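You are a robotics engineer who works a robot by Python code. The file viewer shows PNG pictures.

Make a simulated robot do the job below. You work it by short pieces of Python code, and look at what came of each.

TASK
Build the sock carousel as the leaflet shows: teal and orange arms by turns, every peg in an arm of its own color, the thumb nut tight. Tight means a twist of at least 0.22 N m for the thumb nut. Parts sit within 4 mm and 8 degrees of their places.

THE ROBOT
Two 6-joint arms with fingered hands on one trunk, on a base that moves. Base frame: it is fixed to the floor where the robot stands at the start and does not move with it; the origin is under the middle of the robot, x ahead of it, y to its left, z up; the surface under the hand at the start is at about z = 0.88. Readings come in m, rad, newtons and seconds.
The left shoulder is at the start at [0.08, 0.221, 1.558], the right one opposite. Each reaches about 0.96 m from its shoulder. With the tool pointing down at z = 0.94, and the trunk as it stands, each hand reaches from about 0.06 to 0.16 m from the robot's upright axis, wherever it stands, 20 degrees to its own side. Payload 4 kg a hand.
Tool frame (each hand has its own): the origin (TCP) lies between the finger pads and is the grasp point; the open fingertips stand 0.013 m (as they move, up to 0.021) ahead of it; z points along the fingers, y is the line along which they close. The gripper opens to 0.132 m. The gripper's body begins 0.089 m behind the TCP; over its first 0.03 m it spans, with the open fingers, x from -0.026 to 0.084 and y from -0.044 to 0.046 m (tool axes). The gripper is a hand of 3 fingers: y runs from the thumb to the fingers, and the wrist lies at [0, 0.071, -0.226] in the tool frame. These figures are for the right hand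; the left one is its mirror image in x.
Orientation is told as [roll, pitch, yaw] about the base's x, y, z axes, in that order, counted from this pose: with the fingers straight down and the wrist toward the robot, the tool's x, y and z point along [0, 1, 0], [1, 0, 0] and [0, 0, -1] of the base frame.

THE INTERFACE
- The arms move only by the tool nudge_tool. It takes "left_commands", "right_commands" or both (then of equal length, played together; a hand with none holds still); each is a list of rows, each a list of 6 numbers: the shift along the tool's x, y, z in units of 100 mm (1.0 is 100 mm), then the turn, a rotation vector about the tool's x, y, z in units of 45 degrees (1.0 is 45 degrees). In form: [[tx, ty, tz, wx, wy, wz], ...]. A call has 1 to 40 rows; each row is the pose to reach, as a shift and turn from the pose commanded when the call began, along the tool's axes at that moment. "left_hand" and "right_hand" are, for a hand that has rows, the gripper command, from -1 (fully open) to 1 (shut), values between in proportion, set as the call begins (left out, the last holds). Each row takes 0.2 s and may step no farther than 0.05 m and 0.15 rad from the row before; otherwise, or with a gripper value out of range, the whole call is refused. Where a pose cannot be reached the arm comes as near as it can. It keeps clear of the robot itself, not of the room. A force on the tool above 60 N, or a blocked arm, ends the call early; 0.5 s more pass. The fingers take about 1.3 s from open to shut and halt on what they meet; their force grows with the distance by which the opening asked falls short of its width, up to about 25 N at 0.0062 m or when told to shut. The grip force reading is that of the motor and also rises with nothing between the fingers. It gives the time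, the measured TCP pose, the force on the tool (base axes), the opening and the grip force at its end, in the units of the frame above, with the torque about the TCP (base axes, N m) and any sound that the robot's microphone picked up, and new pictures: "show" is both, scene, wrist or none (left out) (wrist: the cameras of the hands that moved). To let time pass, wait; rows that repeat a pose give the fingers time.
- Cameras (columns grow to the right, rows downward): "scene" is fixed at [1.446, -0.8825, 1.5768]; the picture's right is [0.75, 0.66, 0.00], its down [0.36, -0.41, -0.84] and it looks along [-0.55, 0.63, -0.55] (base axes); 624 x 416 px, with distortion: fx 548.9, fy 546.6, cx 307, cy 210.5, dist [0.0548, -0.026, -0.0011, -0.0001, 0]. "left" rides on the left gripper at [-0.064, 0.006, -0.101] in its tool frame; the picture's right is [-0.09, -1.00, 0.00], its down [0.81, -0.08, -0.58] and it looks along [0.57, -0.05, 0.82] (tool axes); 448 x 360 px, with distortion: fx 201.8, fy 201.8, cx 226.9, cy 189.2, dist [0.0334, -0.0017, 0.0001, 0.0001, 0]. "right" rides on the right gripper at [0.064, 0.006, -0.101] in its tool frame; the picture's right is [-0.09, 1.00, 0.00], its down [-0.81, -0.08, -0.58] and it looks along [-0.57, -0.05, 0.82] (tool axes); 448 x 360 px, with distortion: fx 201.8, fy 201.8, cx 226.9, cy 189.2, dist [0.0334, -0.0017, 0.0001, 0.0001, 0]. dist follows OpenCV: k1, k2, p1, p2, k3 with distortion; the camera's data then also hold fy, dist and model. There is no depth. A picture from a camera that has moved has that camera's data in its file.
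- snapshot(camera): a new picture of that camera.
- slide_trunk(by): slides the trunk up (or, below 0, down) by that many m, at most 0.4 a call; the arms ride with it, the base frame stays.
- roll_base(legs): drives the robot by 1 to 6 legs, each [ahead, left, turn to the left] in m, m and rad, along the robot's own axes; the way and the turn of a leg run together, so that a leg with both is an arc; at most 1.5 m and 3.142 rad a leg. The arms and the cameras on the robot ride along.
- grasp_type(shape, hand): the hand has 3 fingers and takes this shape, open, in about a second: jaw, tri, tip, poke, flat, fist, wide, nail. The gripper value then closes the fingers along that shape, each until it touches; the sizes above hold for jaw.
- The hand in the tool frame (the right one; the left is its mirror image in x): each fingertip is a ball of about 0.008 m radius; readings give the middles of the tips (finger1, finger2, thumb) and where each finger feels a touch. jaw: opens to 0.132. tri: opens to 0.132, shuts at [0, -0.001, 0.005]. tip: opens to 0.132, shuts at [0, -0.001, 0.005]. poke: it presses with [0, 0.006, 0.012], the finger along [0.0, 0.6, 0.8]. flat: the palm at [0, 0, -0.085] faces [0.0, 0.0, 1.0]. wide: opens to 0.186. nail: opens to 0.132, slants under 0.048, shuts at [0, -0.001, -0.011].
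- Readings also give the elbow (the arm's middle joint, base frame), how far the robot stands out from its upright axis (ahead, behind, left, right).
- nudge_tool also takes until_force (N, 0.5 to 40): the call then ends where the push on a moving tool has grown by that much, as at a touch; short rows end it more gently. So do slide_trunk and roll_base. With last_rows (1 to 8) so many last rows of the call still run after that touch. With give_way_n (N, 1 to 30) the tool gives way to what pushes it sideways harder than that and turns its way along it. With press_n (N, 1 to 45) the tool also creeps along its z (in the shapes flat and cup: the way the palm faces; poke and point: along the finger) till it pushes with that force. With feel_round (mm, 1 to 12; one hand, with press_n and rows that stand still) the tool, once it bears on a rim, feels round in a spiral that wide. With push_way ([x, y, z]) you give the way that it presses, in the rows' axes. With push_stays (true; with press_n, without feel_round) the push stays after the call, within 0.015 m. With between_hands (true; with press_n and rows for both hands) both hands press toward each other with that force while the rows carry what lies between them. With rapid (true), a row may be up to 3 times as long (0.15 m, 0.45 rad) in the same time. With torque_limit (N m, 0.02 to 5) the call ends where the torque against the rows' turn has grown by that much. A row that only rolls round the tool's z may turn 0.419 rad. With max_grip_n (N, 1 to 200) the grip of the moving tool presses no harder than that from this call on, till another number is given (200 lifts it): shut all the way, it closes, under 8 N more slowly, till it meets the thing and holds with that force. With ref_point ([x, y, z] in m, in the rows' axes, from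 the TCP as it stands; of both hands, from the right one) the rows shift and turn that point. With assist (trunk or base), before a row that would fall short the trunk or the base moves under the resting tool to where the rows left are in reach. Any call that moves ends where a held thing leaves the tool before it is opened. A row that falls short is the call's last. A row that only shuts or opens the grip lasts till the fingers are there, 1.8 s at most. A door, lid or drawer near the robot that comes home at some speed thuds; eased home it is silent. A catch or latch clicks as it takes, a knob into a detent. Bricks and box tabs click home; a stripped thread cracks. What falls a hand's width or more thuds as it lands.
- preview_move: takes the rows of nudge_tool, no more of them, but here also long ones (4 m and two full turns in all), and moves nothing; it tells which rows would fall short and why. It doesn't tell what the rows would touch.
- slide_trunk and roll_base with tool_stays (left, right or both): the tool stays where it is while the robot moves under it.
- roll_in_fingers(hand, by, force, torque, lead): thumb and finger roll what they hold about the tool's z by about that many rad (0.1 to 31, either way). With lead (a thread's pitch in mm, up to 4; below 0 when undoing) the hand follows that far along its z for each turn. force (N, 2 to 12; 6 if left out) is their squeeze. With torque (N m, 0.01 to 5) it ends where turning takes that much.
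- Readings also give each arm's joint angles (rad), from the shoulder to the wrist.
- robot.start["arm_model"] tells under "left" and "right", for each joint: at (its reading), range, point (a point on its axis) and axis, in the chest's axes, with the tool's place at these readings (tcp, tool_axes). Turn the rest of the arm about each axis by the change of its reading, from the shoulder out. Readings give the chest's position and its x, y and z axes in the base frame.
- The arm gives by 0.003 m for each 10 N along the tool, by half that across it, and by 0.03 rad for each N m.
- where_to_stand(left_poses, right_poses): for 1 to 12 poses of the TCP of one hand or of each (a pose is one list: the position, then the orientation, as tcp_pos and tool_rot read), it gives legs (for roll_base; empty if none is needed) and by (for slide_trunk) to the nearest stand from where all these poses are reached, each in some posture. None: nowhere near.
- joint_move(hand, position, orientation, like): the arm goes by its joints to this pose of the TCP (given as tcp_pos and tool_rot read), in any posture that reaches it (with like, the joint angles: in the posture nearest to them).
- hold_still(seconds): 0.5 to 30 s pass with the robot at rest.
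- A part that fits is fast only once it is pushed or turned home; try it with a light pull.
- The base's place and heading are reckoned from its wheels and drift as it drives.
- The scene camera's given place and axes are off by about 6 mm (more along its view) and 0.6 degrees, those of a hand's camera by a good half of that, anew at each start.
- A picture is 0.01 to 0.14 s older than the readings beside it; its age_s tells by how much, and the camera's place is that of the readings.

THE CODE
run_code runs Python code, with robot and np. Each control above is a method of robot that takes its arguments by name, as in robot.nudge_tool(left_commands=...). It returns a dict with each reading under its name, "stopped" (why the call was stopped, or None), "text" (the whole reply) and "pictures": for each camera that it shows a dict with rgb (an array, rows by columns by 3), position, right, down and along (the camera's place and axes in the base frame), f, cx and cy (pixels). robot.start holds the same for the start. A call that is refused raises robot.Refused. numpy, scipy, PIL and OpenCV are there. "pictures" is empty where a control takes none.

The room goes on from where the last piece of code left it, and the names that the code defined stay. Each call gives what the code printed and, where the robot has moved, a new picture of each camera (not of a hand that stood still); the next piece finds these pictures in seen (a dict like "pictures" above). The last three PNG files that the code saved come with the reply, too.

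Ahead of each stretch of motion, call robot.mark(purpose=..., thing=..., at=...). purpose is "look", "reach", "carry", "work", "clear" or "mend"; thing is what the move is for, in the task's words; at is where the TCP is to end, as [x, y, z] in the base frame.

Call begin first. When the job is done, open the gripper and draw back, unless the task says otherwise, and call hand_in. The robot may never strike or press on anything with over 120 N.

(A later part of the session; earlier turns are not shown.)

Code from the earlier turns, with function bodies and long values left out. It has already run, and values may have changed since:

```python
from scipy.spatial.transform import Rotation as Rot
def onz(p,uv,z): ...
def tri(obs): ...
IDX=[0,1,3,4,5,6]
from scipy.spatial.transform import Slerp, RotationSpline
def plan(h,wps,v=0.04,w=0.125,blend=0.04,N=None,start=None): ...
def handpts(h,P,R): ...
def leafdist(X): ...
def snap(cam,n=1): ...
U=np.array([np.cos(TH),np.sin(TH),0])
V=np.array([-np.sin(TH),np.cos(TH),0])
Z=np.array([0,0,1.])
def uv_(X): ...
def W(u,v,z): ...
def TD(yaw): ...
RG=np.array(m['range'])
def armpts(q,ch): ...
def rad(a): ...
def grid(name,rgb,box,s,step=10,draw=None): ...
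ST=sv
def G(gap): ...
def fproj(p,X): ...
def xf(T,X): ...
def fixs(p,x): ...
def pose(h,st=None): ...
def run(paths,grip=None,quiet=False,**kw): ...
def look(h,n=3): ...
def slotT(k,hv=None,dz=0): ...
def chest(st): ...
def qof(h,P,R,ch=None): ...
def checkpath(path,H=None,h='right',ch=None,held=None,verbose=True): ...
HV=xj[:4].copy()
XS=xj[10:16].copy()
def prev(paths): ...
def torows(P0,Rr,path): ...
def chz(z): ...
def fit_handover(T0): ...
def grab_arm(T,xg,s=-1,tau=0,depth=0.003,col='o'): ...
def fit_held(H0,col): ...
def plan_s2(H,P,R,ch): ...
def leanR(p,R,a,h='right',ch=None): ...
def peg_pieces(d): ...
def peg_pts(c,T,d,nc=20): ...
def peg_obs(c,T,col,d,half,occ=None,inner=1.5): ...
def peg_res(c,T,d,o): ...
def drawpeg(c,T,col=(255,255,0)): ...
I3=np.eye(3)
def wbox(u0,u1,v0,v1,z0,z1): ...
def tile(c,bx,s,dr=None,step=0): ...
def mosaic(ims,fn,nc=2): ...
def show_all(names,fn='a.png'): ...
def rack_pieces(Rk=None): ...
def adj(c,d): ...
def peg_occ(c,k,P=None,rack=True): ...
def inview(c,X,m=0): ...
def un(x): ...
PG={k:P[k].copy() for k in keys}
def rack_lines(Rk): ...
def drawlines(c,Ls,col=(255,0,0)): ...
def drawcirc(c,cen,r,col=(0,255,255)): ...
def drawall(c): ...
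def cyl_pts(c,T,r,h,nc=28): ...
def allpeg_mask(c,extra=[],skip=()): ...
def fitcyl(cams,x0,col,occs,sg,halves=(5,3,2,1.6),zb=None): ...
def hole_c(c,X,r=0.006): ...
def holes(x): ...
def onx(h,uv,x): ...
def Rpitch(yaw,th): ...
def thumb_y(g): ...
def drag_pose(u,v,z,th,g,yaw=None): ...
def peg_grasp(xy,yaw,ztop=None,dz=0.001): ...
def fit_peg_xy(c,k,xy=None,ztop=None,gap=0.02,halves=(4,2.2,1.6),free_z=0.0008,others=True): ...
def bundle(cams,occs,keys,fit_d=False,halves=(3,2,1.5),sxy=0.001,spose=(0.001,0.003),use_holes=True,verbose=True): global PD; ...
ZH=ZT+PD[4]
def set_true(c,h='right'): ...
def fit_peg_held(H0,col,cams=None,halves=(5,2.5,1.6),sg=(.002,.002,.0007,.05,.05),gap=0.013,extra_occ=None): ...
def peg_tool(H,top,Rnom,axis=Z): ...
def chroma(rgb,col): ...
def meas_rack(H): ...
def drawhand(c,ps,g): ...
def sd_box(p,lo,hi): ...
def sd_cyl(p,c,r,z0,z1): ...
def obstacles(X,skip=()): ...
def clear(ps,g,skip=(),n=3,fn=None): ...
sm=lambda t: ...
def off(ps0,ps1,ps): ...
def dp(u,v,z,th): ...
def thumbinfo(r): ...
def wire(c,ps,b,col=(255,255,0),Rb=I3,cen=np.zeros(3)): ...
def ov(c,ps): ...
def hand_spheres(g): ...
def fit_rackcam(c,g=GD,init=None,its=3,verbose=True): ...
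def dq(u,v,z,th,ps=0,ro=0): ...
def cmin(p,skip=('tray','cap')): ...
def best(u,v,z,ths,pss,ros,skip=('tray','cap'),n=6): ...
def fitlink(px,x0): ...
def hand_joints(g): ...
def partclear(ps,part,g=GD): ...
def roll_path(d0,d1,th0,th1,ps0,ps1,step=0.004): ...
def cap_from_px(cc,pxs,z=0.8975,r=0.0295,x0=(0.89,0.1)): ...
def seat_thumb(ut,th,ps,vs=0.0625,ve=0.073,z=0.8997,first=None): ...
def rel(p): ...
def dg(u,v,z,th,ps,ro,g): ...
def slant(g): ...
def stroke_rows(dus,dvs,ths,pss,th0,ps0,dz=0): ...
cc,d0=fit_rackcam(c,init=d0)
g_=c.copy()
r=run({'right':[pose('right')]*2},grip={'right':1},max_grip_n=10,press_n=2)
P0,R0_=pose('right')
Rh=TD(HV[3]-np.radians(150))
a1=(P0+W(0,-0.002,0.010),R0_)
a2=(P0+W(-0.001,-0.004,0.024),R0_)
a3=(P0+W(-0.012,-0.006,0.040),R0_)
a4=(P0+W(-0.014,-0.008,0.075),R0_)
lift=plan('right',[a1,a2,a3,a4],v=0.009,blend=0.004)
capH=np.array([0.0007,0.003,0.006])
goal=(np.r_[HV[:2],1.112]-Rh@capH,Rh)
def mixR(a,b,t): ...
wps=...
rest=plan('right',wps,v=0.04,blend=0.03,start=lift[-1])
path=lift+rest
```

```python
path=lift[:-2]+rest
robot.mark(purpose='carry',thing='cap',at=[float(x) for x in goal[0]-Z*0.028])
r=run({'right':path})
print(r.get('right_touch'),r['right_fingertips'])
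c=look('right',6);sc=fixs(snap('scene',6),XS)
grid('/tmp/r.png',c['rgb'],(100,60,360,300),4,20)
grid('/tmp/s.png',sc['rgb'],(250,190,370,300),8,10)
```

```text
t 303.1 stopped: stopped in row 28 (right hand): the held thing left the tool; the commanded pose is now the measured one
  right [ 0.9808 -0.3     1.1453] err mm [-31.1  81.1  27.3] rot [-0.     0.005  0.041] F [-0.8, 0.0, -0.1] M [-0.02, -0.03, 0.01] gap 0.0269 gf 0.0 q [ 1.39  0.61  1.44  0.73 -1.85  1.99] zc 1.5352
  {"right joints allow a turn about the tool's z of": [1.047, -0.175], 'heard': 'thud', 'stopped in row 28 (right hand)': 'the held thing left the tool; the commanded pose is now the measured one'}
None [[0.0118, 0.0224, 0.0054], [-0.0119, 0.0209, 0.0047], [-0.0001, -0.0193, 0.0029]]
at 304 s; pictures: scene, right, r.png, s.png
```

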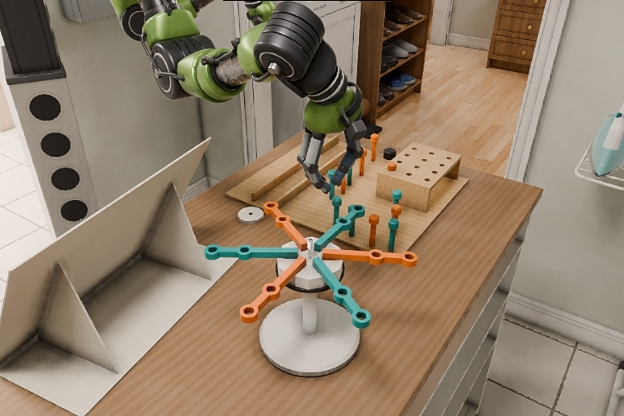

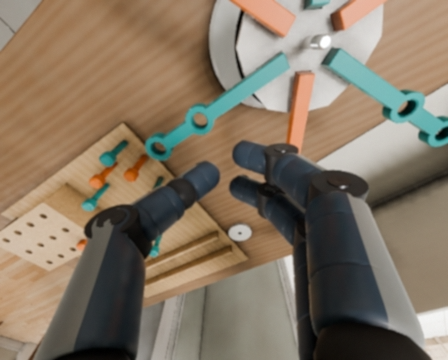

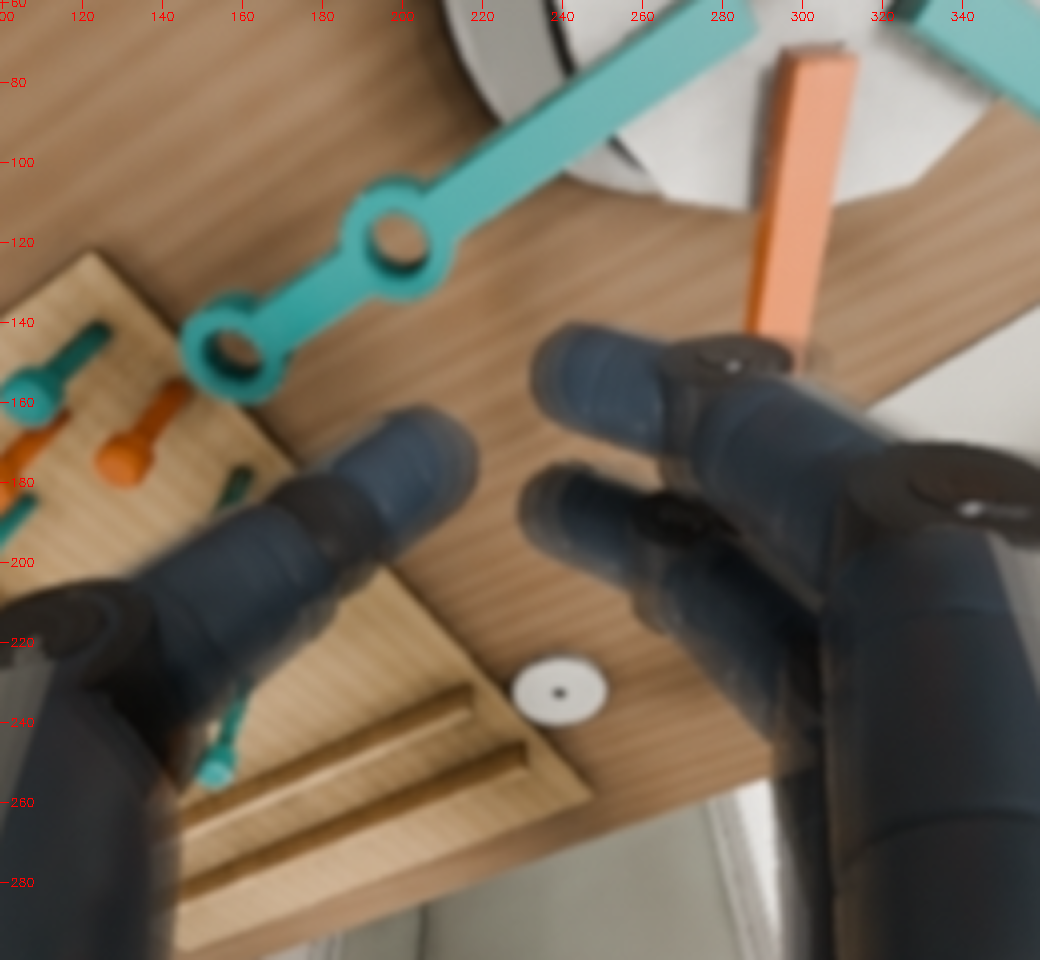

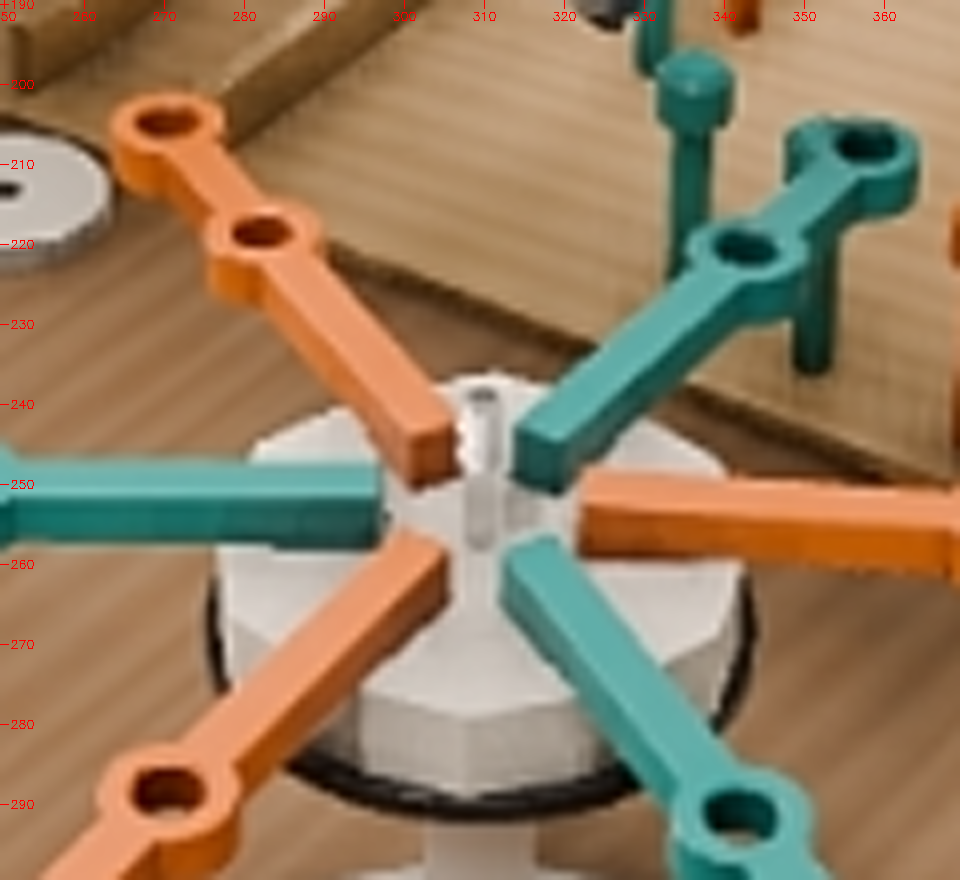

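```python
c=look('right',6);sc=fixs(snap('scene',8),XS)
dr=sum([drawpeg(sc,(np.r_[PG[k],ZH],I3)) for k in PG],[])
grid('/tmp/s.png',sc['rgb'],(215,115,475,265),4.5,20,dr)
dr=sum([drawpeg(c,(np.r_[PG[k],ZH],I3)) for k in PG],[])
grid('/tmp/r.png',c['rgb'],(0,0,448,360),2.6,20,dr)
print('cap',uv_(onz(sc,(250.4,213.2),0.889)),uv_(onz(c,(239.2,232.8),0.889)),tri([(sc,(250.4,213.2)),(c,(239.2,232.8))]))
print('tray corner',uv_(onz(c,(247.5,259),0.889)),uv_(onz(sc,(225.5,195),0.889)),'far',uv_(onz(c,(123,123),0.889)))
print('rail ends',[uv_(onz(c,q,0.913)) for q in [(217.5,233),(217.5,236),(231,247),(231,250)]])
print(ST['right_finger_gap'],robot.snapshot(camera='right').get('right_finger_gap'))
```

```text
cap [ 0.6378 -0.2735  0.889 ] [ 0.6398 -0.2762  0.889 ] (array([ 0.6716, -0.1949,  0.8921]), [array([0.2, 0.2]), array([0.1, 0.3])])
tray corner [ 0.5336 -0.2415  0.889 ] [ 0.5394 -0.2456  0.889 ] far [ 0.9886 -0.246   0.889 ]
rail ends [array([ 0.6905, -0.2444,  0.913 ]), array([ 0.6818, -0.2386,  0.913 ]), array([ 0.6295, -0.2447,  0.913 ]), array([ 0.6195, -0.2385,  0.913 ])]
0.0269 None
at 304 s; pictures: s.png, r.png
```

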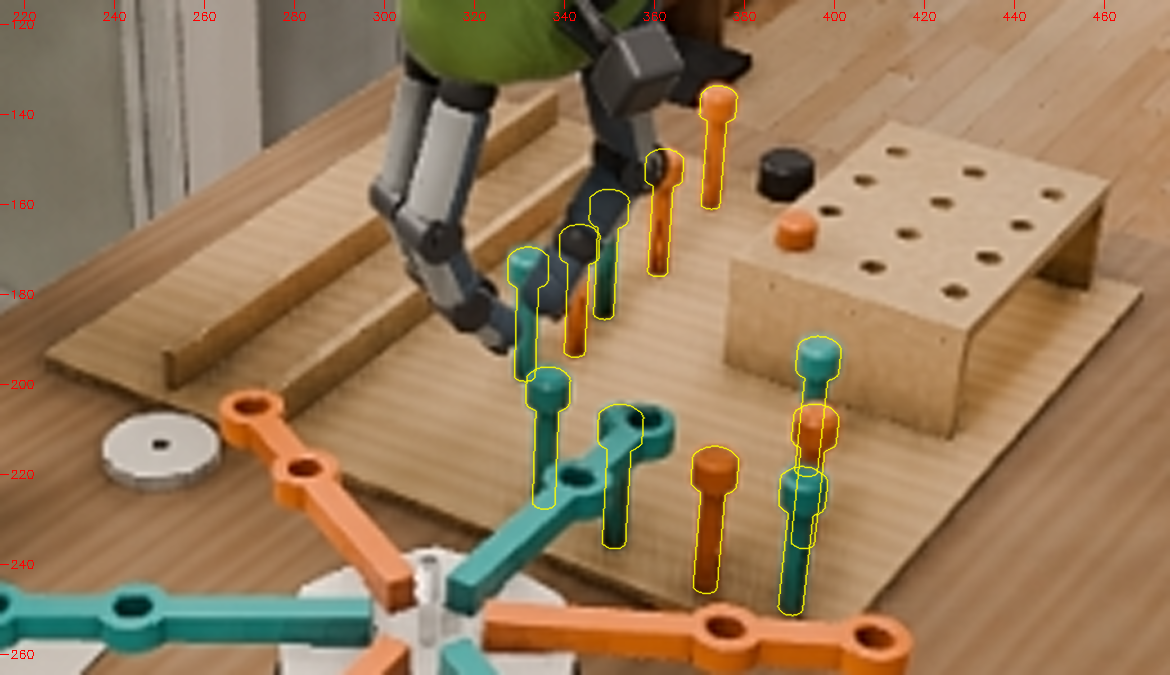

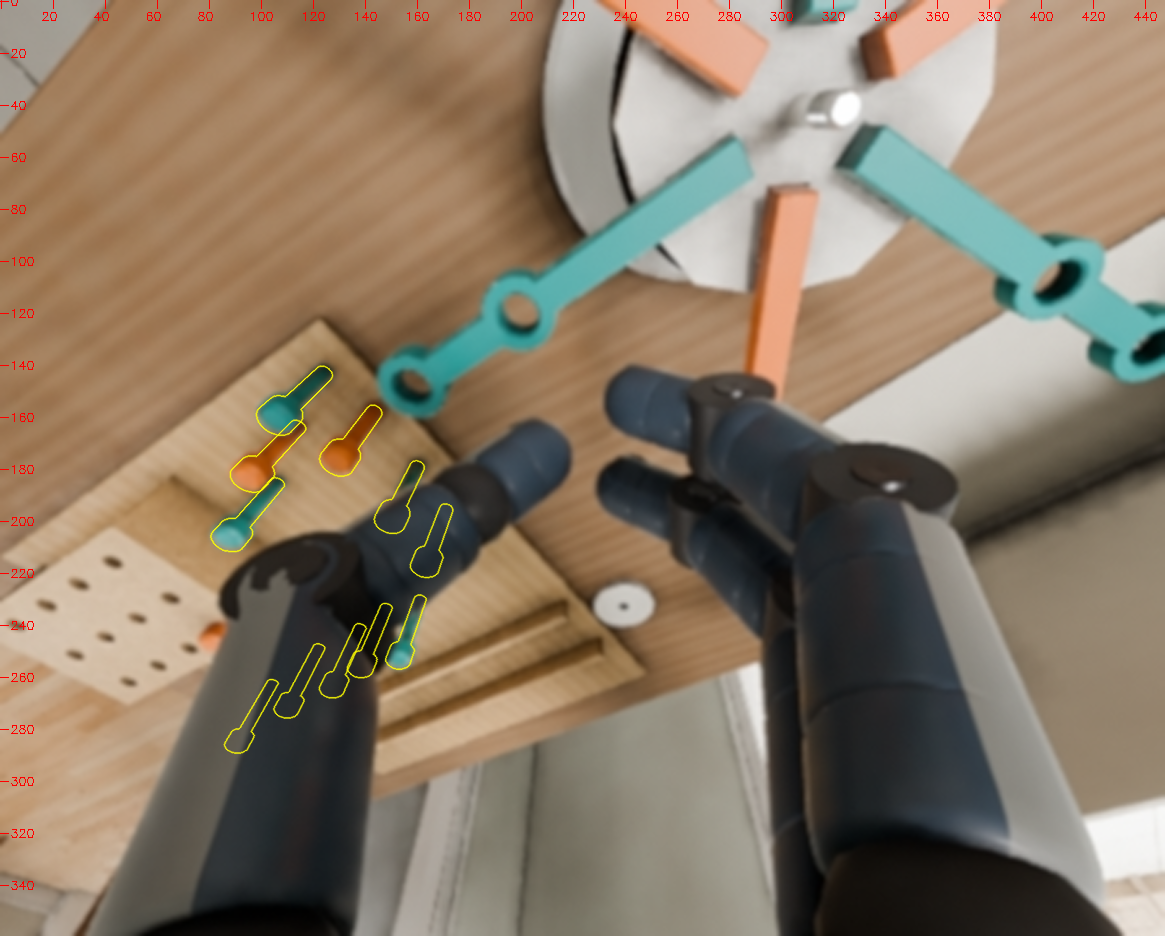

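```python
print('table edge',[uv_(onz(c,q,0.882)) for q in [(283,257),(250,267),(170,298)]])
CAP=np.r_[W(0.638,-0.2745,0)[:2],0.029,0.0075]
for nm,p,yw in (('pick',W(0.638,-0.2745,0.895),-3),('hov',W(0.638,-0.2745,0.95),-3),('corner',W(0.545,-0.2355,0.898),-47.8)):
    q,D=qof('right',p,TD(np.radians(yw)));print(nm,q[IDX].round(2),round(D,3),leafdist(armpts(q,chest(ST))),leafdist(handpts('right',p,TD(np.radians(yw)))))
Rk=TD(np.radians(-3));hov=(W(0.638,-0.2745,0.935),Rk)
P0,R0_=pose('right')
wps=[(W(0.76,-0.29,1.135),mixR(R0_,Rk,0.45)),(W(0.645,-0.26,1.04),mixR(R0_,Rk,0.9)),hov]
path=plan('right',wps,v=0.04,blend=0.05);checkpath(path)
armp=np.array([xf(slotT(k),np.array([x,0,0])) for k in range(6) for x in np.linspace(0,0.131,14)])
def armclear(p,g):
    S,lab=hand_spheres(g);X=xf(p,S[:,:3]);return (np.linalg.norm(X[:,None]-armp[None],axis=2)-S[:,3:4]).min()-0.013
for p in path:
    q,D=qof('right',*p);print(uv_(p[0]).round(3),q[IDX].round(2),round(armclear(p,0.074),3),clear(p,0.074,skip=('tray',),n=1),round(leafdist(armpts(q,chest(ST))),3),round(leafdist(handpts('right',*p)),3))
print(prev({'right':path}))
```

```text
table edge [array([ 0.4785, -0.3284,  0.882 ]), array([ 0.4865, -0.2247,  0.882 ]), array([0.4787, 0.0996, 0.882 ])]
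pick [ 1.02 -0.1   1.68  0.18 -2.25  0.27] 0.537 0.12375694558611562 0.12916063645822043
hov [ 1.02 -0.11  1.84  0.21 -2.41  0.31] 0.496 0.12825012165958316 0.12978676048814564
corner [ 1.03 -0.43  1.95  0.6  -1.9   1.07] 0.466 0.1388375655934147 0.10523906688113166
rows 18 margin -0.58 D 0.585 leaf(hand) 0.095 leaf(arm) 0.126 elbowz 1.16 dq 0.23 q end [ 1.02 -0.11  1.8   0.2  -2.37  0.3 ]
[ 0.925 -0.414  1.144] [ 1.38  0.59  1.46  0.74 -1.88  1.96] 0.05 [(211.5, 'o5', 'thumbnail')] 0.131 0.184
[ 0.905 -0.399  1.143] [ 1.37  0.54  1.54  0.77 -1.95  1.93] 0.053 [(200.2, 'o5', 'thumbnail')] 0.127 0.172
[ 0.879 -0.38   1.142] [ 1.35  0.49  1.62  0.8  -2.04  1.89] 0.053 [(191.1, 'o5', 'thumbnail')] 0.126 0.157
[ 0.854 -0.361  1.14 ] [ 1.32  0.44  1.71  0.84 -2.12  1.85] 0.054 [(181.5, 't4', 'thumbnail')] 0.129 0.143
[ 0.829 -0.342  1.139] [ 1.29  0.39  1.79  0.87 -2.19  1.81] 0.06 [(175.6, 't3', 'thumbnail')] 0.131 0.13
[ 0.803 -0.322  1.137] [ 1.26  0.33  1.86  0.9  -2.26  1.78] 0.073 [(169.0, 't3', 'thumbnail')] 0.136 0.118
[ 0.778 -0.304  1.135] [ 1.22  0.29  1.93  0.92 -2.33  1.74] 0.09 [(168.5, 't3', 'thumbnail')] 0.144 0.106
[ 0.757 -0.291  1.129] [ 1.19  0.24  1.97  0.93 -2.38  1.67] 0.105 [(170.0, 't3', 'thumbnail')] 0.152 0.1
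[ 0.738 -0.284  1.117] [ 1.17  0.2   1.99  0.92 -2.43  1.58] 0.114 [(171.3, 't3', 'thumbnail')] 0.153 0.1
[ 0.722 -0.28   1.103] [ 1.15  0.15  2.01  0.88 -2.48  1.46] 0.119 [(162.7, 't3', 'f1nail')] 0.154 0.103
[ 0.705 -0.276  1.09 ] [ 1.13  0.11  2.02  0.83 -2.52  1.32] 0.127 [(153.0, 't3', 'f1nail')] 0.157 0.1
[ 0.688 -0.271  1.076] [ 1.1   0.07  2.03  0.76 -2.55  1.18] 0.137 [(145.9, 't3', 'f1nail')] 0.157 0.095
[ 0.672 -0.267  1.062] [ 1.07  0.02  2.04  0.67 -2.58  1.03] 0.15 [(134.7, 'rails', 'thumbnail')] 0.159 0.095
[ 0.656 -0.263  1.045] [ 1.04 -0.03  2.04  0.57 -2.59  0.85] 0.163 [(117.9, 'rails', 'thumbnail')] 0.161 0.098
[ 0.644 -0.264  1.012] [ 1.02 -0.07  1.99  0.41 -2.54  0.62] 0.171 [(85.6, 'rails', 'thumbnail')] 0.15 0.108
[ 0.641 -0.269  0.974] [ 1.02 -0.1   1.9   0.29 -2.46  0.44] 0.17 [(51.5, 'rails', 'thumbnail')] 0.135 0.121
[ 0.639 -0.273  0.948] [ 1.02 -0.11  1.83  0.22 -2.4   0.35] 0.157 [(35.5, 'rails', 'thumbnail')] 0.128 0.131
[ 0.638 -0.274  0.935] [ 1.02 -0.11  1.8   0.2  -2.37  0.3 ] 0.151 [(27.6, 'cap', 'thumb2')] 0.126 0.13
right hand would fall short: row 3, 4, 5, 6, 7, 8, 9, 10, 11, 12, 13, 14, 15, 16, 17, 18 (row 3: joint 5 at its end (1 is at the shoulder); short by 0.01 m and 0.035 rad; no clear posture reaches the last pose from here; it does with the base -0.212 m ahead and -0.212 to the left; it does with the tool turned by [0.349, -0.384, 0.0] rad about the base axes; with assist the robot looks for a place from which the rows are in reach)
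right fingertips at the last pose, as now bent (base frame): [[0.682, -0.18, 0.931], [0.678, -0.204, 0.929], [0.658, -0.191, 0.931]]
False
at 304 s; pictures: scene
```

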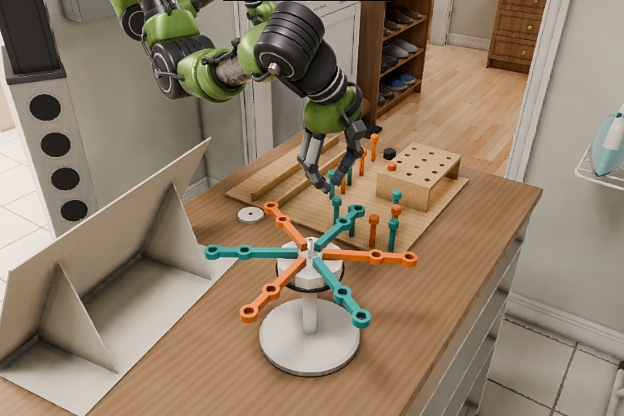

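```python
print(RG[IDX])
for zc in (1.535,1.585):
  print('trunk',zc)
  for nm,p,yws in (('pick',W(0.638,-0.2745,0.895),(-200,-190,-180,-173,-165,-155,-20,-13,7,25)),('hov',W(0.638,-0.2745,0.95),(-190,-180,-173,-165,-155,-20,7)),('corner',W(0.545,-0.2355,0.898),(-215,-208,-200,-55,-48,-40))):
    for yw in yws:
        R=TD(np.radians(yw));q,D=qof('right',p,R,chz(zc))
        print(' ',nm,yw,None if q is None else (q[IDX].round(2),round(D,3),round(leafdist(armpts(q,chz(zc))),3),round(leafdist(handpts('right',p,R)),3)))
```

```text
[[-1.8675  1.8675]
 [-1.1519  2.1642]
 [ 0.0349  2.5656]
 [-2.8623  2.8623]
 [-2.0071  2.0071]
 [-3.002   3.002 ]]
trunk 1.535
  pick -200 (array([ 0.79, -0.43,  1.94, -0.53, -1.02, -2.24]), 0.468, np.float64(0.188), np.float64(0.052))
  pick -190 (array([ 0.84, -0.45,  1.96, -0.41, -0.92, -2.47]), 0.464, np.float64(0.18), np.float64(0.057))
  pick -180 (array([ 0.89, -0.47,  1.96, -0.24, -0.84, -2.75]), 0.462, np.float64(0.17), np.float64(0.064))
  pick -173 (array([ 0.94, -0.47,  1.97, -0.11, -0.81, -2.97]), 0.462, np.float64(0.163), np.float64(0.056))
  pick -165 (array([ 0.98, -0.47,  1.97,  0.06, -0.8 ,  3.05]), 0.461, np.float64(0.155), np.float64(0.05))
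  pick -155 (array([ 1.04, -0.47,  1.96,  0.26, -0.84,  2.73]), 0.462, np.float64(0.143), np.float64(0.049))
  pick -20 (array([ 1.08, -0.12,  1.69,  0.35, -2.19,  0.56]), 0.533, np.float64(0.109), np.float64(0.108))
  pick -13 (array([ 1.06, -0.11,  1.68,  0.28, -2.22,  0.45]), 0.535, np.float64(0.114), np.float64(0.117))
  pick 7 (array([ 0.99, -0.1 ,  1.67,  0.06, -2.27,  0.09]), 0.538, np.float64(0.134), np.float64(0.124))
  pick 25 (array([ 0.92, -0.1 ,  1.67, -0.15, -2.26, -0.23]), 0.538, np.float64(0.152), np.float64(0.098))
  hov -190 (array([ 0.84, -0.47,  2.13, -0.37, -1.06, -2.55]), 0.416, np.float64(0.19), np.float64(0.045))
  hov -180 (array([ 0.89, -0.48,  2.13, -0.22, -0.99, -2.8 ]), 0.414, np.float64(0.182), np.float64(0.049))
  hov -173 (array([ 0.94, -0.49,  2.14, -0.09, -0.96, -2.99]), 0.413, np.float64(0.175), np.float64(0.055))
  hov -165 (array([ 0.98, -0.49,  2.14,  0.05, -0.96,  3.06]), 0.413, np.float64(0.167), np.float64(0.049))
  hov -155 (array([ 1.04, -0.48,  2.13,  0.23, -0.99,  2.78]), 0.414, np.float64(0.157), np.float64(0.043))
  hov -20 (array([ 1.08, -0.13,  1.85,  0.4 , -2.34,  0.64]), 0.492, np.float64(0.114), np.float64(0.106))
  hov 7 (array([ 0.99, -0.1 ,  1.83,  0.07, -2.43,  0.11]), 0.497, np.float64(0.138), np.float64(0.125))
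  corner -215 (array([ 0.34, -0.57,  2.03, -0.7 , -1.41, -1.59]), 0.444, np.float64(0.272), np.float64(0.11))
  corner -208 (array([ 0.35, -0.59,  2.04, -0.7 , -1.32, -1.69]), 0.441, np.float64(0.27), np.float64(0.114))
  corner -200 (array([ 0.37, -0.61,  2.05, -0.68, -1.21, -1.81]), 0.438, np.float64(0.266), np.float64(0.106))
  corner -55 (array([ 1.05, -0.45,  1.96,  0.63, -1.83,  1.15]), 0.463, np.float64(0.139), np.float64(0.105))
  corner -48 (array([ 1.03, -0.43,  1.95,  0.6 , -1.89,  1.07]), 0.466, np.float64(0.139), np.float64(0.105))
  corner -40 (array([ 1.01, -0.41,  1.93,  0.56, -1.96,  0.97]), 0.47, np.float64(0.141), np.float64(0.108))
trunk 1.585
  pick -200 (array([ 0.79, -0.4 ,  1.77, -0.58, -0.9 , -2.15]), 0.513, np.float64(0.188), np.float64(0.052))
  pick -190 (array([ 0.84, -0.42,  1.79, -0.46, -0.79, -2.4 ]), 0.51, np.float64(0.18), np.float64(0.057))
  pick -180 (array([ 0.89, -0.43,  1.79, -0.28, -0.7 , -2.7 ]), 0.508, np.float64(0.171), np.float64(0.064))
  pick -173 (array([ 0.93, -0.44,  1.8 , -0.12, -0.67, -2.95]), 0.507, np.float64(0.163), np.float64(0.056))
  pick -165 (array([ 0.98, -0.44,  1.8 ,  0.07, -0.66,  3.04]), 0.507, np.float64(0.155), np.float64(0.05))
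  pick -155 (array([ 1.04, -0.43,  1.79,  0.3 , -0.71,  2.68]), 0.508, np.float64(0.143), np.float64(0.049))
  pick -20 (array([ 1.08, -0.1 ,  1.52,  0.32, -2.05,  0.5 ]), 0.573, np.float64(0.109), np.float64(0.108))
  pick -13 (array([ 1.06, -0.09,  1.51,  0.26, -2.08,  0.4 ]), 0.575, np.float64(0.114), np.float64(0.117))
  pick 7 (array([ 0.98, -0.07,  1.5 ,  0.06, -2.12,  0.08]), 0.578, np.float64(0.134), np.float64(0.124))
  pick 25 (array([ 0.92, -0.08,  1.5 , -0.13, -2.11, -0.21]), 0.577, np.float64(0.152), np.float64(0.098))
  hov -190 (array([ 0.84, -0.46,  1.97, -0.4 , -0.93, -2.48]), 0.46, np.float64(0.19), np.float64(0.045))
  hov -180 (array([ 0.89, -0.47,  1.98, -0.24, -0.85, -2.76]), 0.458, np.float64(0.182), np.float64(0.049))
  hov -173 (array([ 0.94, -0.47,  1.98, -0.1 , -0.82, -2.98]), 0.457, np.float64(0.175), np.float64(0.055))
  hov -165 (array([ 0.98, -0.47,  1.98,  0.06, -0.81,  3.05]), 0.457, np.float64(0.168), np.float64(0.049))
  hov -155 (array([ 1.04, -0.47,  1.98,  0.26, -0.85,  2.74]), 0.458, np.float64(0.157), np.float64(0.043))
  hov -20 (array([ 1.08, -0.12,  1.71,  0.36, -2.2 ,  0.57]), 0.529, np.float64(0.114), np.float64(0.106))
  hov 7 (array([ 0.99, -0.1 ,  1.68,  0.06, -2.28,  0.09]), 0.535, np.float64(0.14), np.float64(0.125))
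  corner -215 (array([ 0.34, -0.53,  1.86, -0.72, -1.31, -1.5 ]), 0.491, np.float64(0.273), np.float64(0.11))
  corner -208 (array([ 0.35, -0.55,  1.87, -0.72, -1.22, -1.6 ]), 0.488, np.float64(0.27), np.float64(0.114))
  corner -200 (array([ 0.37, -0.57,  1.88, -0.72, -1.11, -1.72]), 0.485, np.float64(0.266), np.float64(0.106))
  corner -55 (array([ 1.05, -0.42,  1.79,  0.62, -1.72,  1.07]), 0.508, np.float64(0.139), np.float64(0.105))
  corner -48 (array([ 1.03, -0.4 ,  1.78,  0.58, -1.78,  0.99]), 0.511, np.float64(0.139), np.float64(0.105))
  corner -40 (array([ 1.01, -0.38,  1.77,  0.54, -1.84,  0.9 ]), 0.515, np.float64(0.141), np.float64(0.108))
at 304 s; pictures: none, as the robot has not moved
```

```python
P0,R0_=pose('right')
for dzc in (0,0.05):
  for yw in (-150,-158,-165):
    Rk=TD(np.radians(yw));sh=Z*dzc
    for zz in (0.895,0.925):
        path=plan('right',[(W(0.76,-0.27,1.12)-sh*0,mixR(R0_,Rk,0.8)),(W(0.70,-0.27,0.96)-sh,Rk),(W(0.638,-0.2745,zz)-sh,Rk)],v=0.04,blend=0.03)
        t=robot.preview_move(right_commands=[[float(v) for v in row] for row in torows(*pose('right'),path)])['text']
        print(dzc,yw,zz,len(path),t.split('\n')[0][:260])
```

```text
0 -150 0.895 14 every row is in reach
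0 -150 0.925 14 every row is in reach
0 -158 0.895 14 every row is in reach
0 -158 0.925 14 every row is in reach
0 -165 0.895 15 right hand would fall short: row 12, 13, 15 (row 12: joint 6 at its end (1 is at the shoulder); short by 0.037 m and 0.035 rad; the last pose is in reach with the trunk moved by 0.05 m; with assist the robot looks for a place from which the rows are in reach)
0 -165 0.925 14 right hand would fall short: row 11, 12, 13, 14 (row 11: joint 6 at its end (1 is at the shoulder); short by 0.01 m and 0.017 rad; no clear posture reaches the last pose from here; it does with the base 0.1 m ahead and 0.0 to the left; it does with the tool tu
0.05 -150 0.895 16 every row is in reach
0.05 -150 0.925 15 every row is in reach
0.05 -158 0.895 16 every row is in reach
0.05 -158 0.925 15 every row is in reach
0.05 -165 0.895 16 right hand would fall short: row 13 (row 13: joint 6 at its end (1 is at the shoulder); short by 0.019 m and 0.017 rad; another posture of the arm reaches the last pose; with assist the robot looks for a place from which the rows are in reach)
0.05 -165 0.925 15 right hand would fall short: row 13 (row 13: joint 6 at its end (1 is at the shoulder); short by 0.029 m and 0.017 rad; the last pose is in reach with the trunk moved by 0.05 m; with assist the robot looks for a place from which the rows are in reach)
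at 304 s; pictures: scene
```

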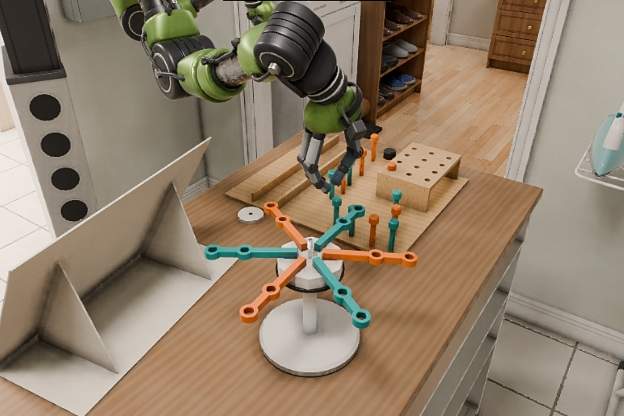

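```python
_obst0=obstacles
def obstacles(X,skip=()):
    D=_obst0(X,());p=np.c_[X@U,X@V,X[:,2]]
    D['rails']=np.minimum(sd_box(p,[0.617,-0.241,0.88],[0.629,0.15,0.913]),sd_box(p,[0.680,-0.241,0.88],[0.692,0.15,0.913]))
    D['tray']=sd_box(p,[0.535,-0.246,0.87],[0.989,0.157,0.889])
    return {k:v for k,v in D.items() if k not in skip}
Rk=TD(np.radians(-157));pk=W(0.638,-0.2745,0.895)
print(clear((pk,Rk),0.07,n=4))
hov=(pk+Z*0.03,Rk)
path=plan('right',[(W(0.78,-0.27,1.12),mixR(R0_,Rk,0.75)),(W(0.66,-0.265,0.975),Rk),hov],v=0.04,blend=0.04);ok=checkpath(path)
for p in path:
    q,D=qof('right',*p);print(uv_(p[0]).round(3),q[IDX].round(2),round(armclear(p,0.07),3),clear(p,0.07,n=1),round(leafdist(armpts(q,chest(ST))),3),round(leafdist(handpts('right',*p)),3))
print(prev({'right':path}))
```

```text
[(6.5, 'cap', 'thumb2'), (7.5, 'tray', 'thumb2'), (9.2, 'rails', 'thumb1'), (118.1, 't3', 'thumb0')]
rows 14 margin 0.13 D 0.578 leaf(hand) 0.045 leaf(arm) 0.125 elbowz 1.15 dq 0.15 q end [ 1.03 -0.48  2.06  0.21 -0.91  2.82]
[ 0.925 -0.411  1.143] [ 1.38  0.57  1.49  0.72 -1.83  2.04] 0.049 [(211.3, 'o5', 'thumbnail')] 0.128 0.18
[ 0.904 -0.391  1.14 ] [ 1.35  0.48  1.63  0.69 -1.81  2.15] 0.049 [(196.3, 'o5', 'thumbnail')] 0.125 0.158
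[ 0.877 -0.365  1.136] [ 1.31  0.38  1.78  0.64 -1.77  2.28] 0.054 [(181.2, 'o5', 'thumbnail')] 0.129 0.132
[ 0.85  -0.339  1.131] [ 1.26  0.29  1.91  0.57 -1.73  2.41] 0.06 [(169.4, 't4', 'thumbnail')] 0.139 0.109
[ 0.824 -0.313  1.127] [ 1.2   0.2   2.02  0.49 -1.68  2.53] 0.084 [(157.1, 't4', 'thumbnail')] 0.154 0.102
[ 0.797 -0.288  1.122] [ 1.13  0.11  2.12  0.39 -1.63  2.66] 0.116 [(148.2, 't3', 'thumbnail')] 0.172 0.095
[ 0.769 -0.272  1.104] [ 1.07  0.01  2.19  0.31 -1.56  2.76] 0.142 [(129.1, 't3', 'thumbnail')] 0.185 0.095
[ 0.744 -0.268  1.077] [ 1.05 -0.1   2.21  0.27 -1.47  2.79] 0.138 [(107.1, 't3', 'thumbnail')] 0.185 0.088
[ 0.72  -0.268  1.048] [ 1.04 -0.2   2.22  0.24 -1.36  2.81] 0.132 [(92.4, 't3', 'thumbnail')] 0.179 0.063
[ 0.696 -0.266  1.019] [ 1.02 -0.29  2.21  0.21 -1.25  2.84] 0.134 [(88.8, 't3', 'thumbnail')] 0.166 0.05
[ 0.673 -0.266  0.99 ] [ 1.01 -0.37  2.18  0.18 -1.13  2.87] 0.145 [(66.7, 'rails', 'f2nail')] 0.16 0.047
[ 0.654 -0.269  0.958] [ 1.01 -0.44  2.13  0.18 -1.02  2.87] 0.158 [(32.8, 'rails', 'thumbnail')] 0.156 0.048
[ 0.643 -0.272  0.936] [ 1.02 -0.47  2.09  0.19 -0.95  2.84] 0.166 [(16.3, 'rails', 'thumbnail')] 0.154 0.046
[ 0.638 -0.274  0.925] [ 1.03 -0.48  2.06  0.21 -0.91  2.82] 0.171 [(13.7, 'rails', 'thumb2')] 0.152 0.045
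True
at 304 s; pictures: scene
```

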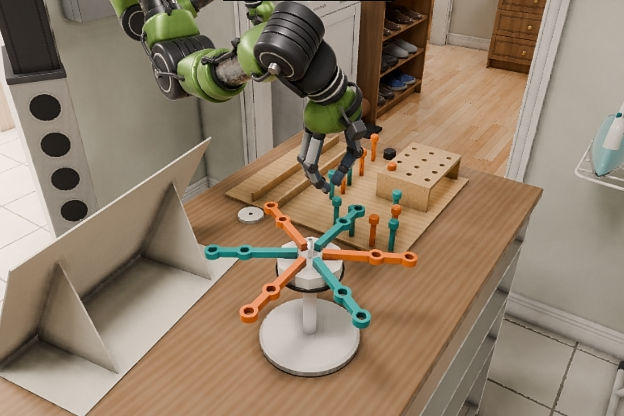

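```python
robot.mark(purpose='mend',thing='cap',at=[float(x) for x in pk])
r=run({'right':path},grip={'right':G(0.07)})
c=look('right',6)
RL=[np.array([W(u,-0.241,0.913),W(u,0.1,0.913)]) for u in (0.617,0.629,0.680,0.692)]+[np.array([W(0.535,-0.246,0.889),W(0.8,-0.246,0.889)])]
dr=drawcirc(c,[*CAP[:2],0.889],0.029)+[(fproj(c,np.linspace(a,b,20)),(255,0,0)) for a,b in RL]
grid('/tmp/r.png',c['rgb'],(100,60,360,300),4,10,dr)
```

```text
t 307.8 stopped: None
  right [ 0.6689 -0.1928  0.926 ] err mm [ 1.5 -0.4  1. ] rot [-0.001  0.     0.001] F [0.9, -0.2, -0.3] M [0.01, 0.02, -0.02] gap 0.0696 gf 0.0 q [ 1.03 -0.48  2.06  0.21 -0.92  2.81] zc 1.5351
  {"right joints allow a turn about the tool's z of": [0.0, -1.745]}
at 308 s; pictures: scene, right, r.png
```

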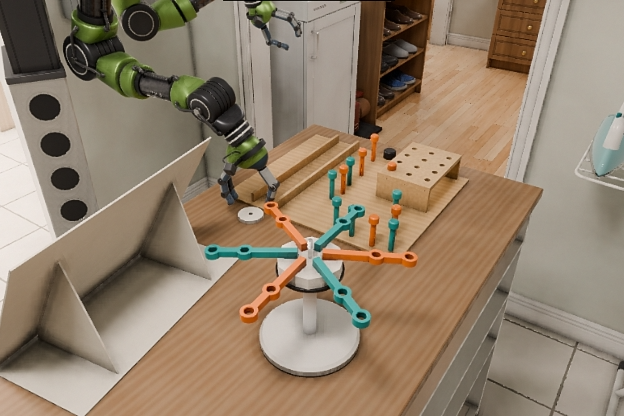

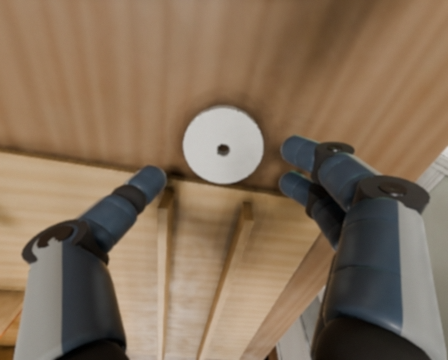

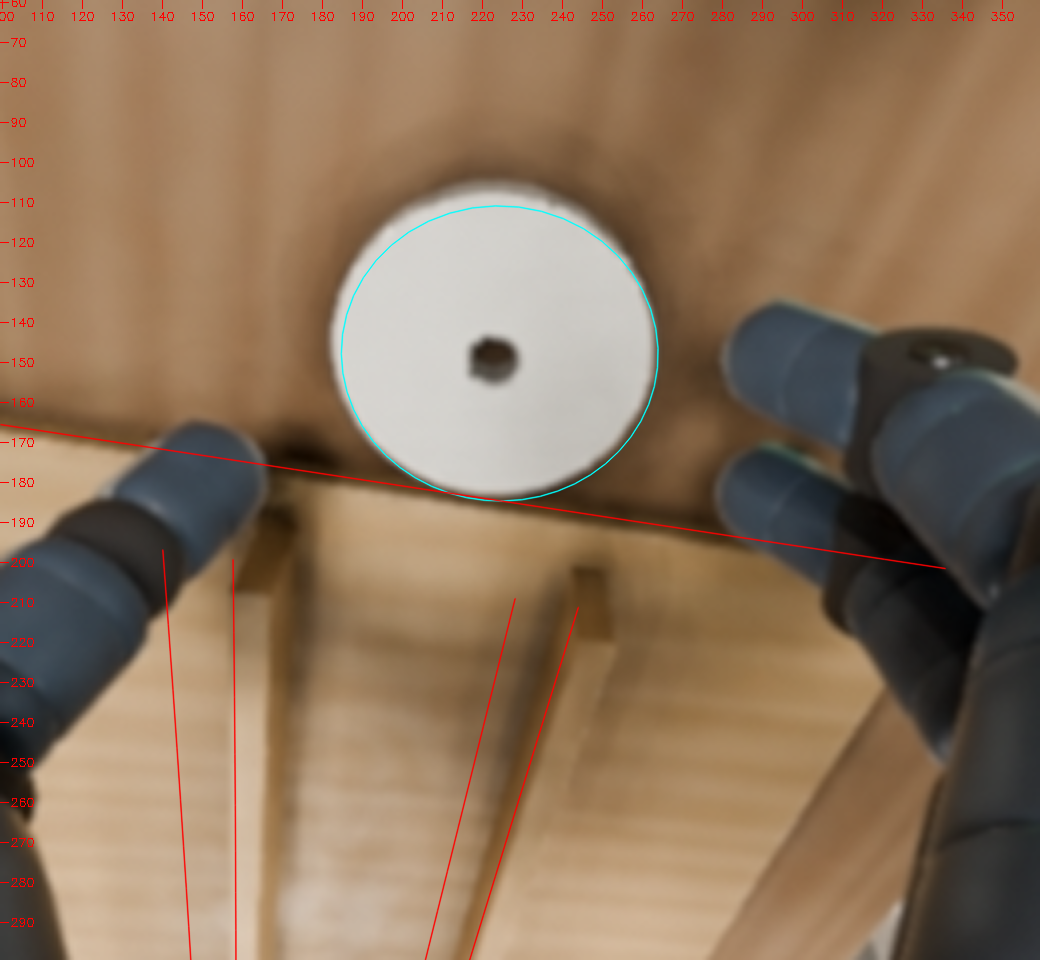

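```python
c=look('right',8)
grid('/tmp/r.png',c['rgb'],(150,175,270,235),9,5)
print('hole',uv_(onz(c,(223,149.7),0.889)))
for z in (0.889,):print('base',[uv_(onz(c,q,z)) for q in [(165,186),(173,187),(242,201),(250,202)]])
for z in (0.905,0.909,0.913):print('top',z,[uv_(onz(c,q,z))[:2] for q in [(157.5,207.5),(167,208),(243,219),(253,220),(159,290),(165,290)]])
sc=fixs(snap('scene',8),XS);grid('/tmp/s.png',sc['rgb'],(215,160,315,235),10,10)
```

```text
hole [ 0.6394 -0.2762  0.889 ]
base [array([ 0.6808, -0.2359,  0.889 ]), array([ 0.6743, -0.2361,  0.889 ]), array([ 0.6149, -0.2319,  0.889 ]), array([ 0.6078, -0.2321,  0.889 ])]
top 0.905 [array([ 0.6825, -0.2259]), array([ 0.6752, -0.2267]), array([ 0.6138, -0.2259]), array([ 0.6054, -0.2263]), array([ 0.6816, -0.1042]), array([ 0.6751, -0.1053])]
top 0.909 [array([ 0.6814, -0.2296]), array([ 0.6743, -0.2304]), array([ 0.6149, -0.2296]), array([ 0.6068, -0.23  ]), array([ 0.6805, -0.1119]), array([ 0.6742, -0.1129])]
top 0.913 [array([ 0.6803, -0.2333]), array([ 0.6735, -0.234 ]), array([ 0.616 , -0.2332]), array([ 0.6082, -0.2336]), array([ 0.6794, -0.1195]), array([ 0.6733, -0.1205])]
at 308 s; pictures: r.png, s.png
```

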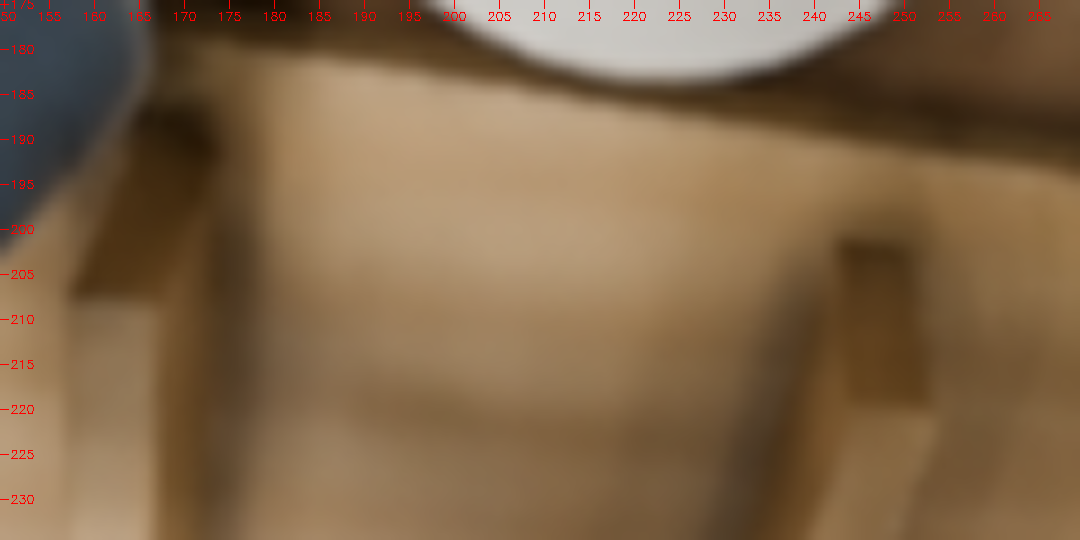

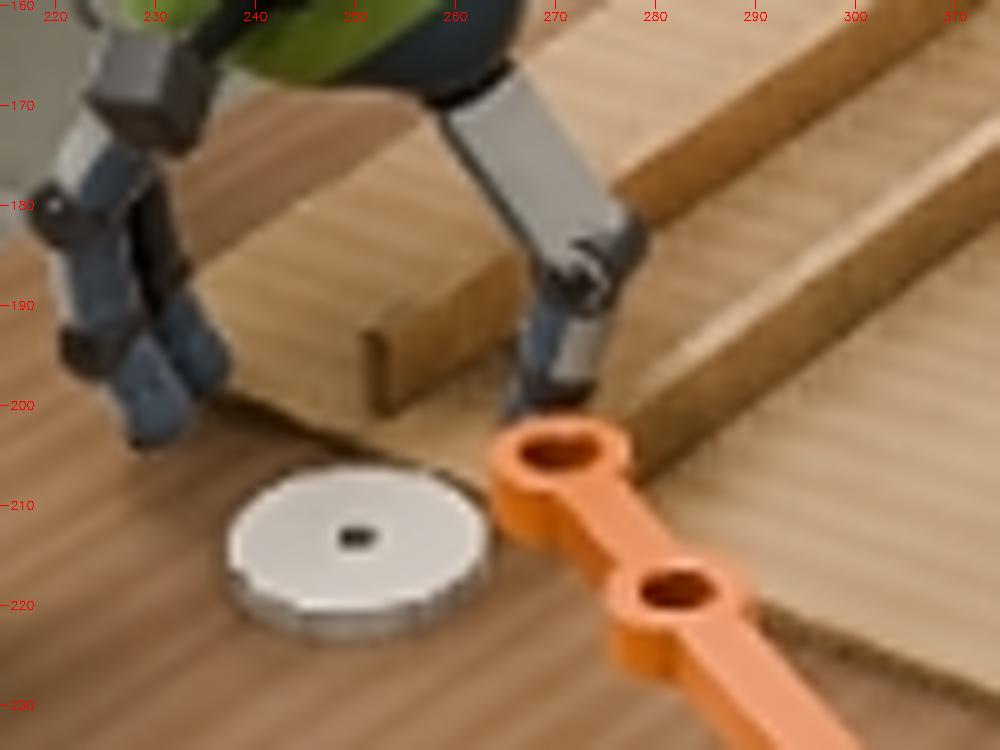

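```python
c=look('right',16)
def gam(p,g=0.8):
    d=dict(p);d['rgb']=(255*(p['rgb']/255.)**g).astype(np.uint8);return d
old=dict(g_);old['rgb']=(255*(g_['rgb']/255.)**(1/0.6)).astype(np.uint8)
mosaic([tile(cc,(45,40,185,180),4),tile(c,(153,78,293,218),4),tile(old,(208,127,238,157),18),tile(c,(208,135,238,165),18)],'/tmp/m.png',2)
import os;print(sorted(os.listdir('/tmp')))
```

```text
['_t.bmp', 'm.png', 'r.png', 's.png']
at 308 s; pictures: m.png
```

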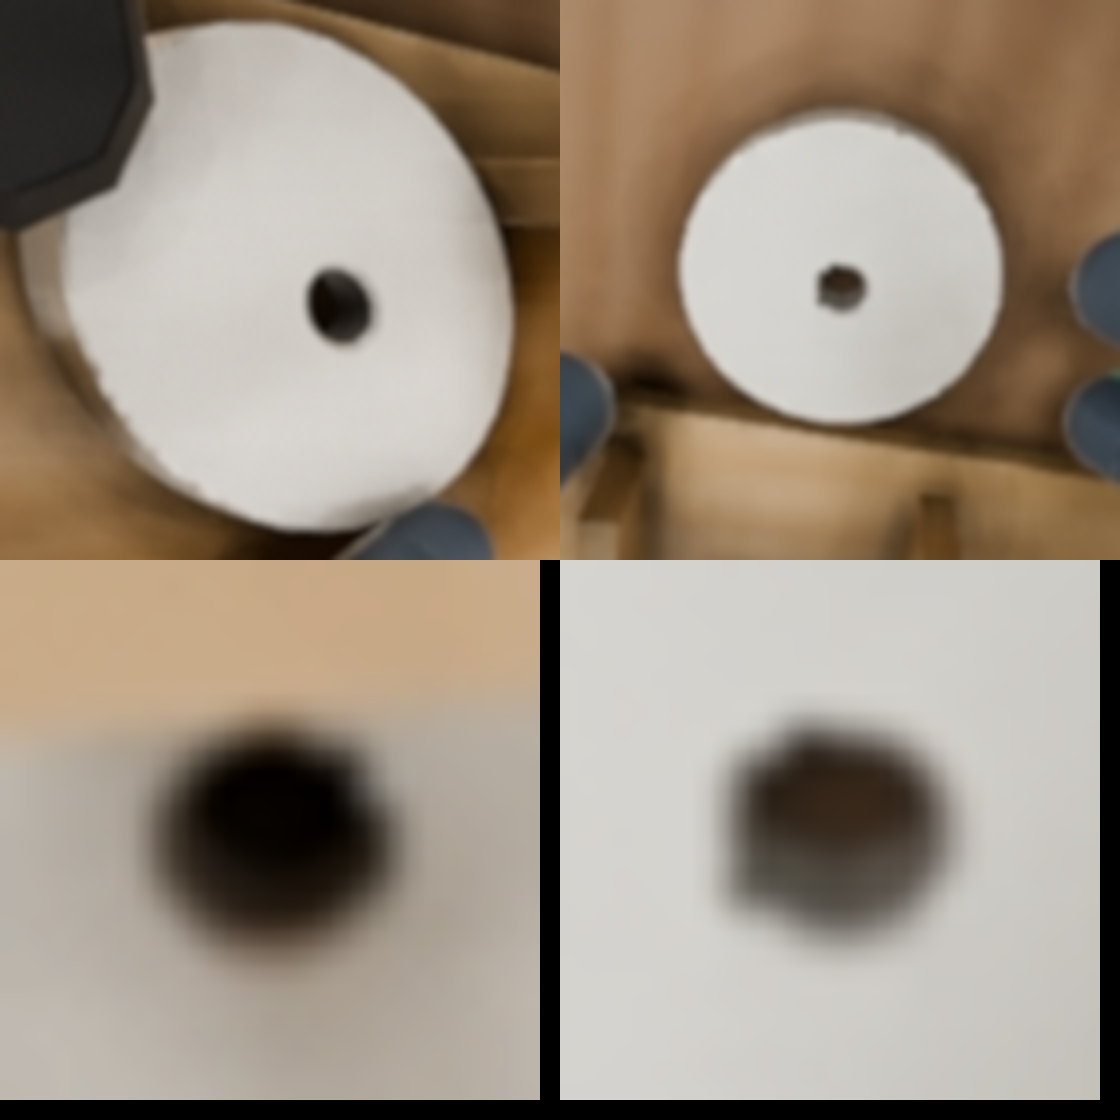

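```python
capc=onz(c,(223,149.7),0.8888)
Pg=np.r_[capc[:2],0.8945]-Rk@[0,0.002,0]
path=plan('right',[(Pg+Z*0.009,Rk)],v=0.011)+[(Pg+Z*dz,Rk) for dz in (0.005,0.002,0,-0.002,-0.004)]
r=run({'right':path},until_force=2.5)
print(r.get('right_touch'),r['right_fingertips'])
```

```text
t 310.2 stopped: stopped in row 9 (right hand): the force on the tool changed by as much as was asked; the commanded pose now lies on the row's line, as far along as the tool got
  right [ 0.6699 -0.1917  0.8939] err mm [-0.9  1.3  3.4] rot [-0.002  0.004  0.003] F [1.0, -0.2, 1.2] M [-0.02, 0.05, 0.06] gap 0.0696 gf 0.0 q [ 1.03 -0.46  1.96  0.22 -0.84  2.79] zc 1.5351
  {'right_touch': [[0.0135, 0.044, 0.0146], [-0.0105, 0.0445, 0.0147], None], "right joints allow a turn about the tool's z of": [0.0, -1.92], 'stopped in row 9 (right hand)': "the force on the tool changed by as much as was asked; the commanded pose now lies on the row's line, as far along as the tool got"}
[[0.0135, 0.044, 0.0146], [-0.0105, 0.0445, 0.0147], None] [[0.0119, 0.0432, 0.0052], [-0.0114, 0.0424, 0.0053], [0.0001, -0.0437, 0.0033]]
at 310 s; pictures: scene, right
```

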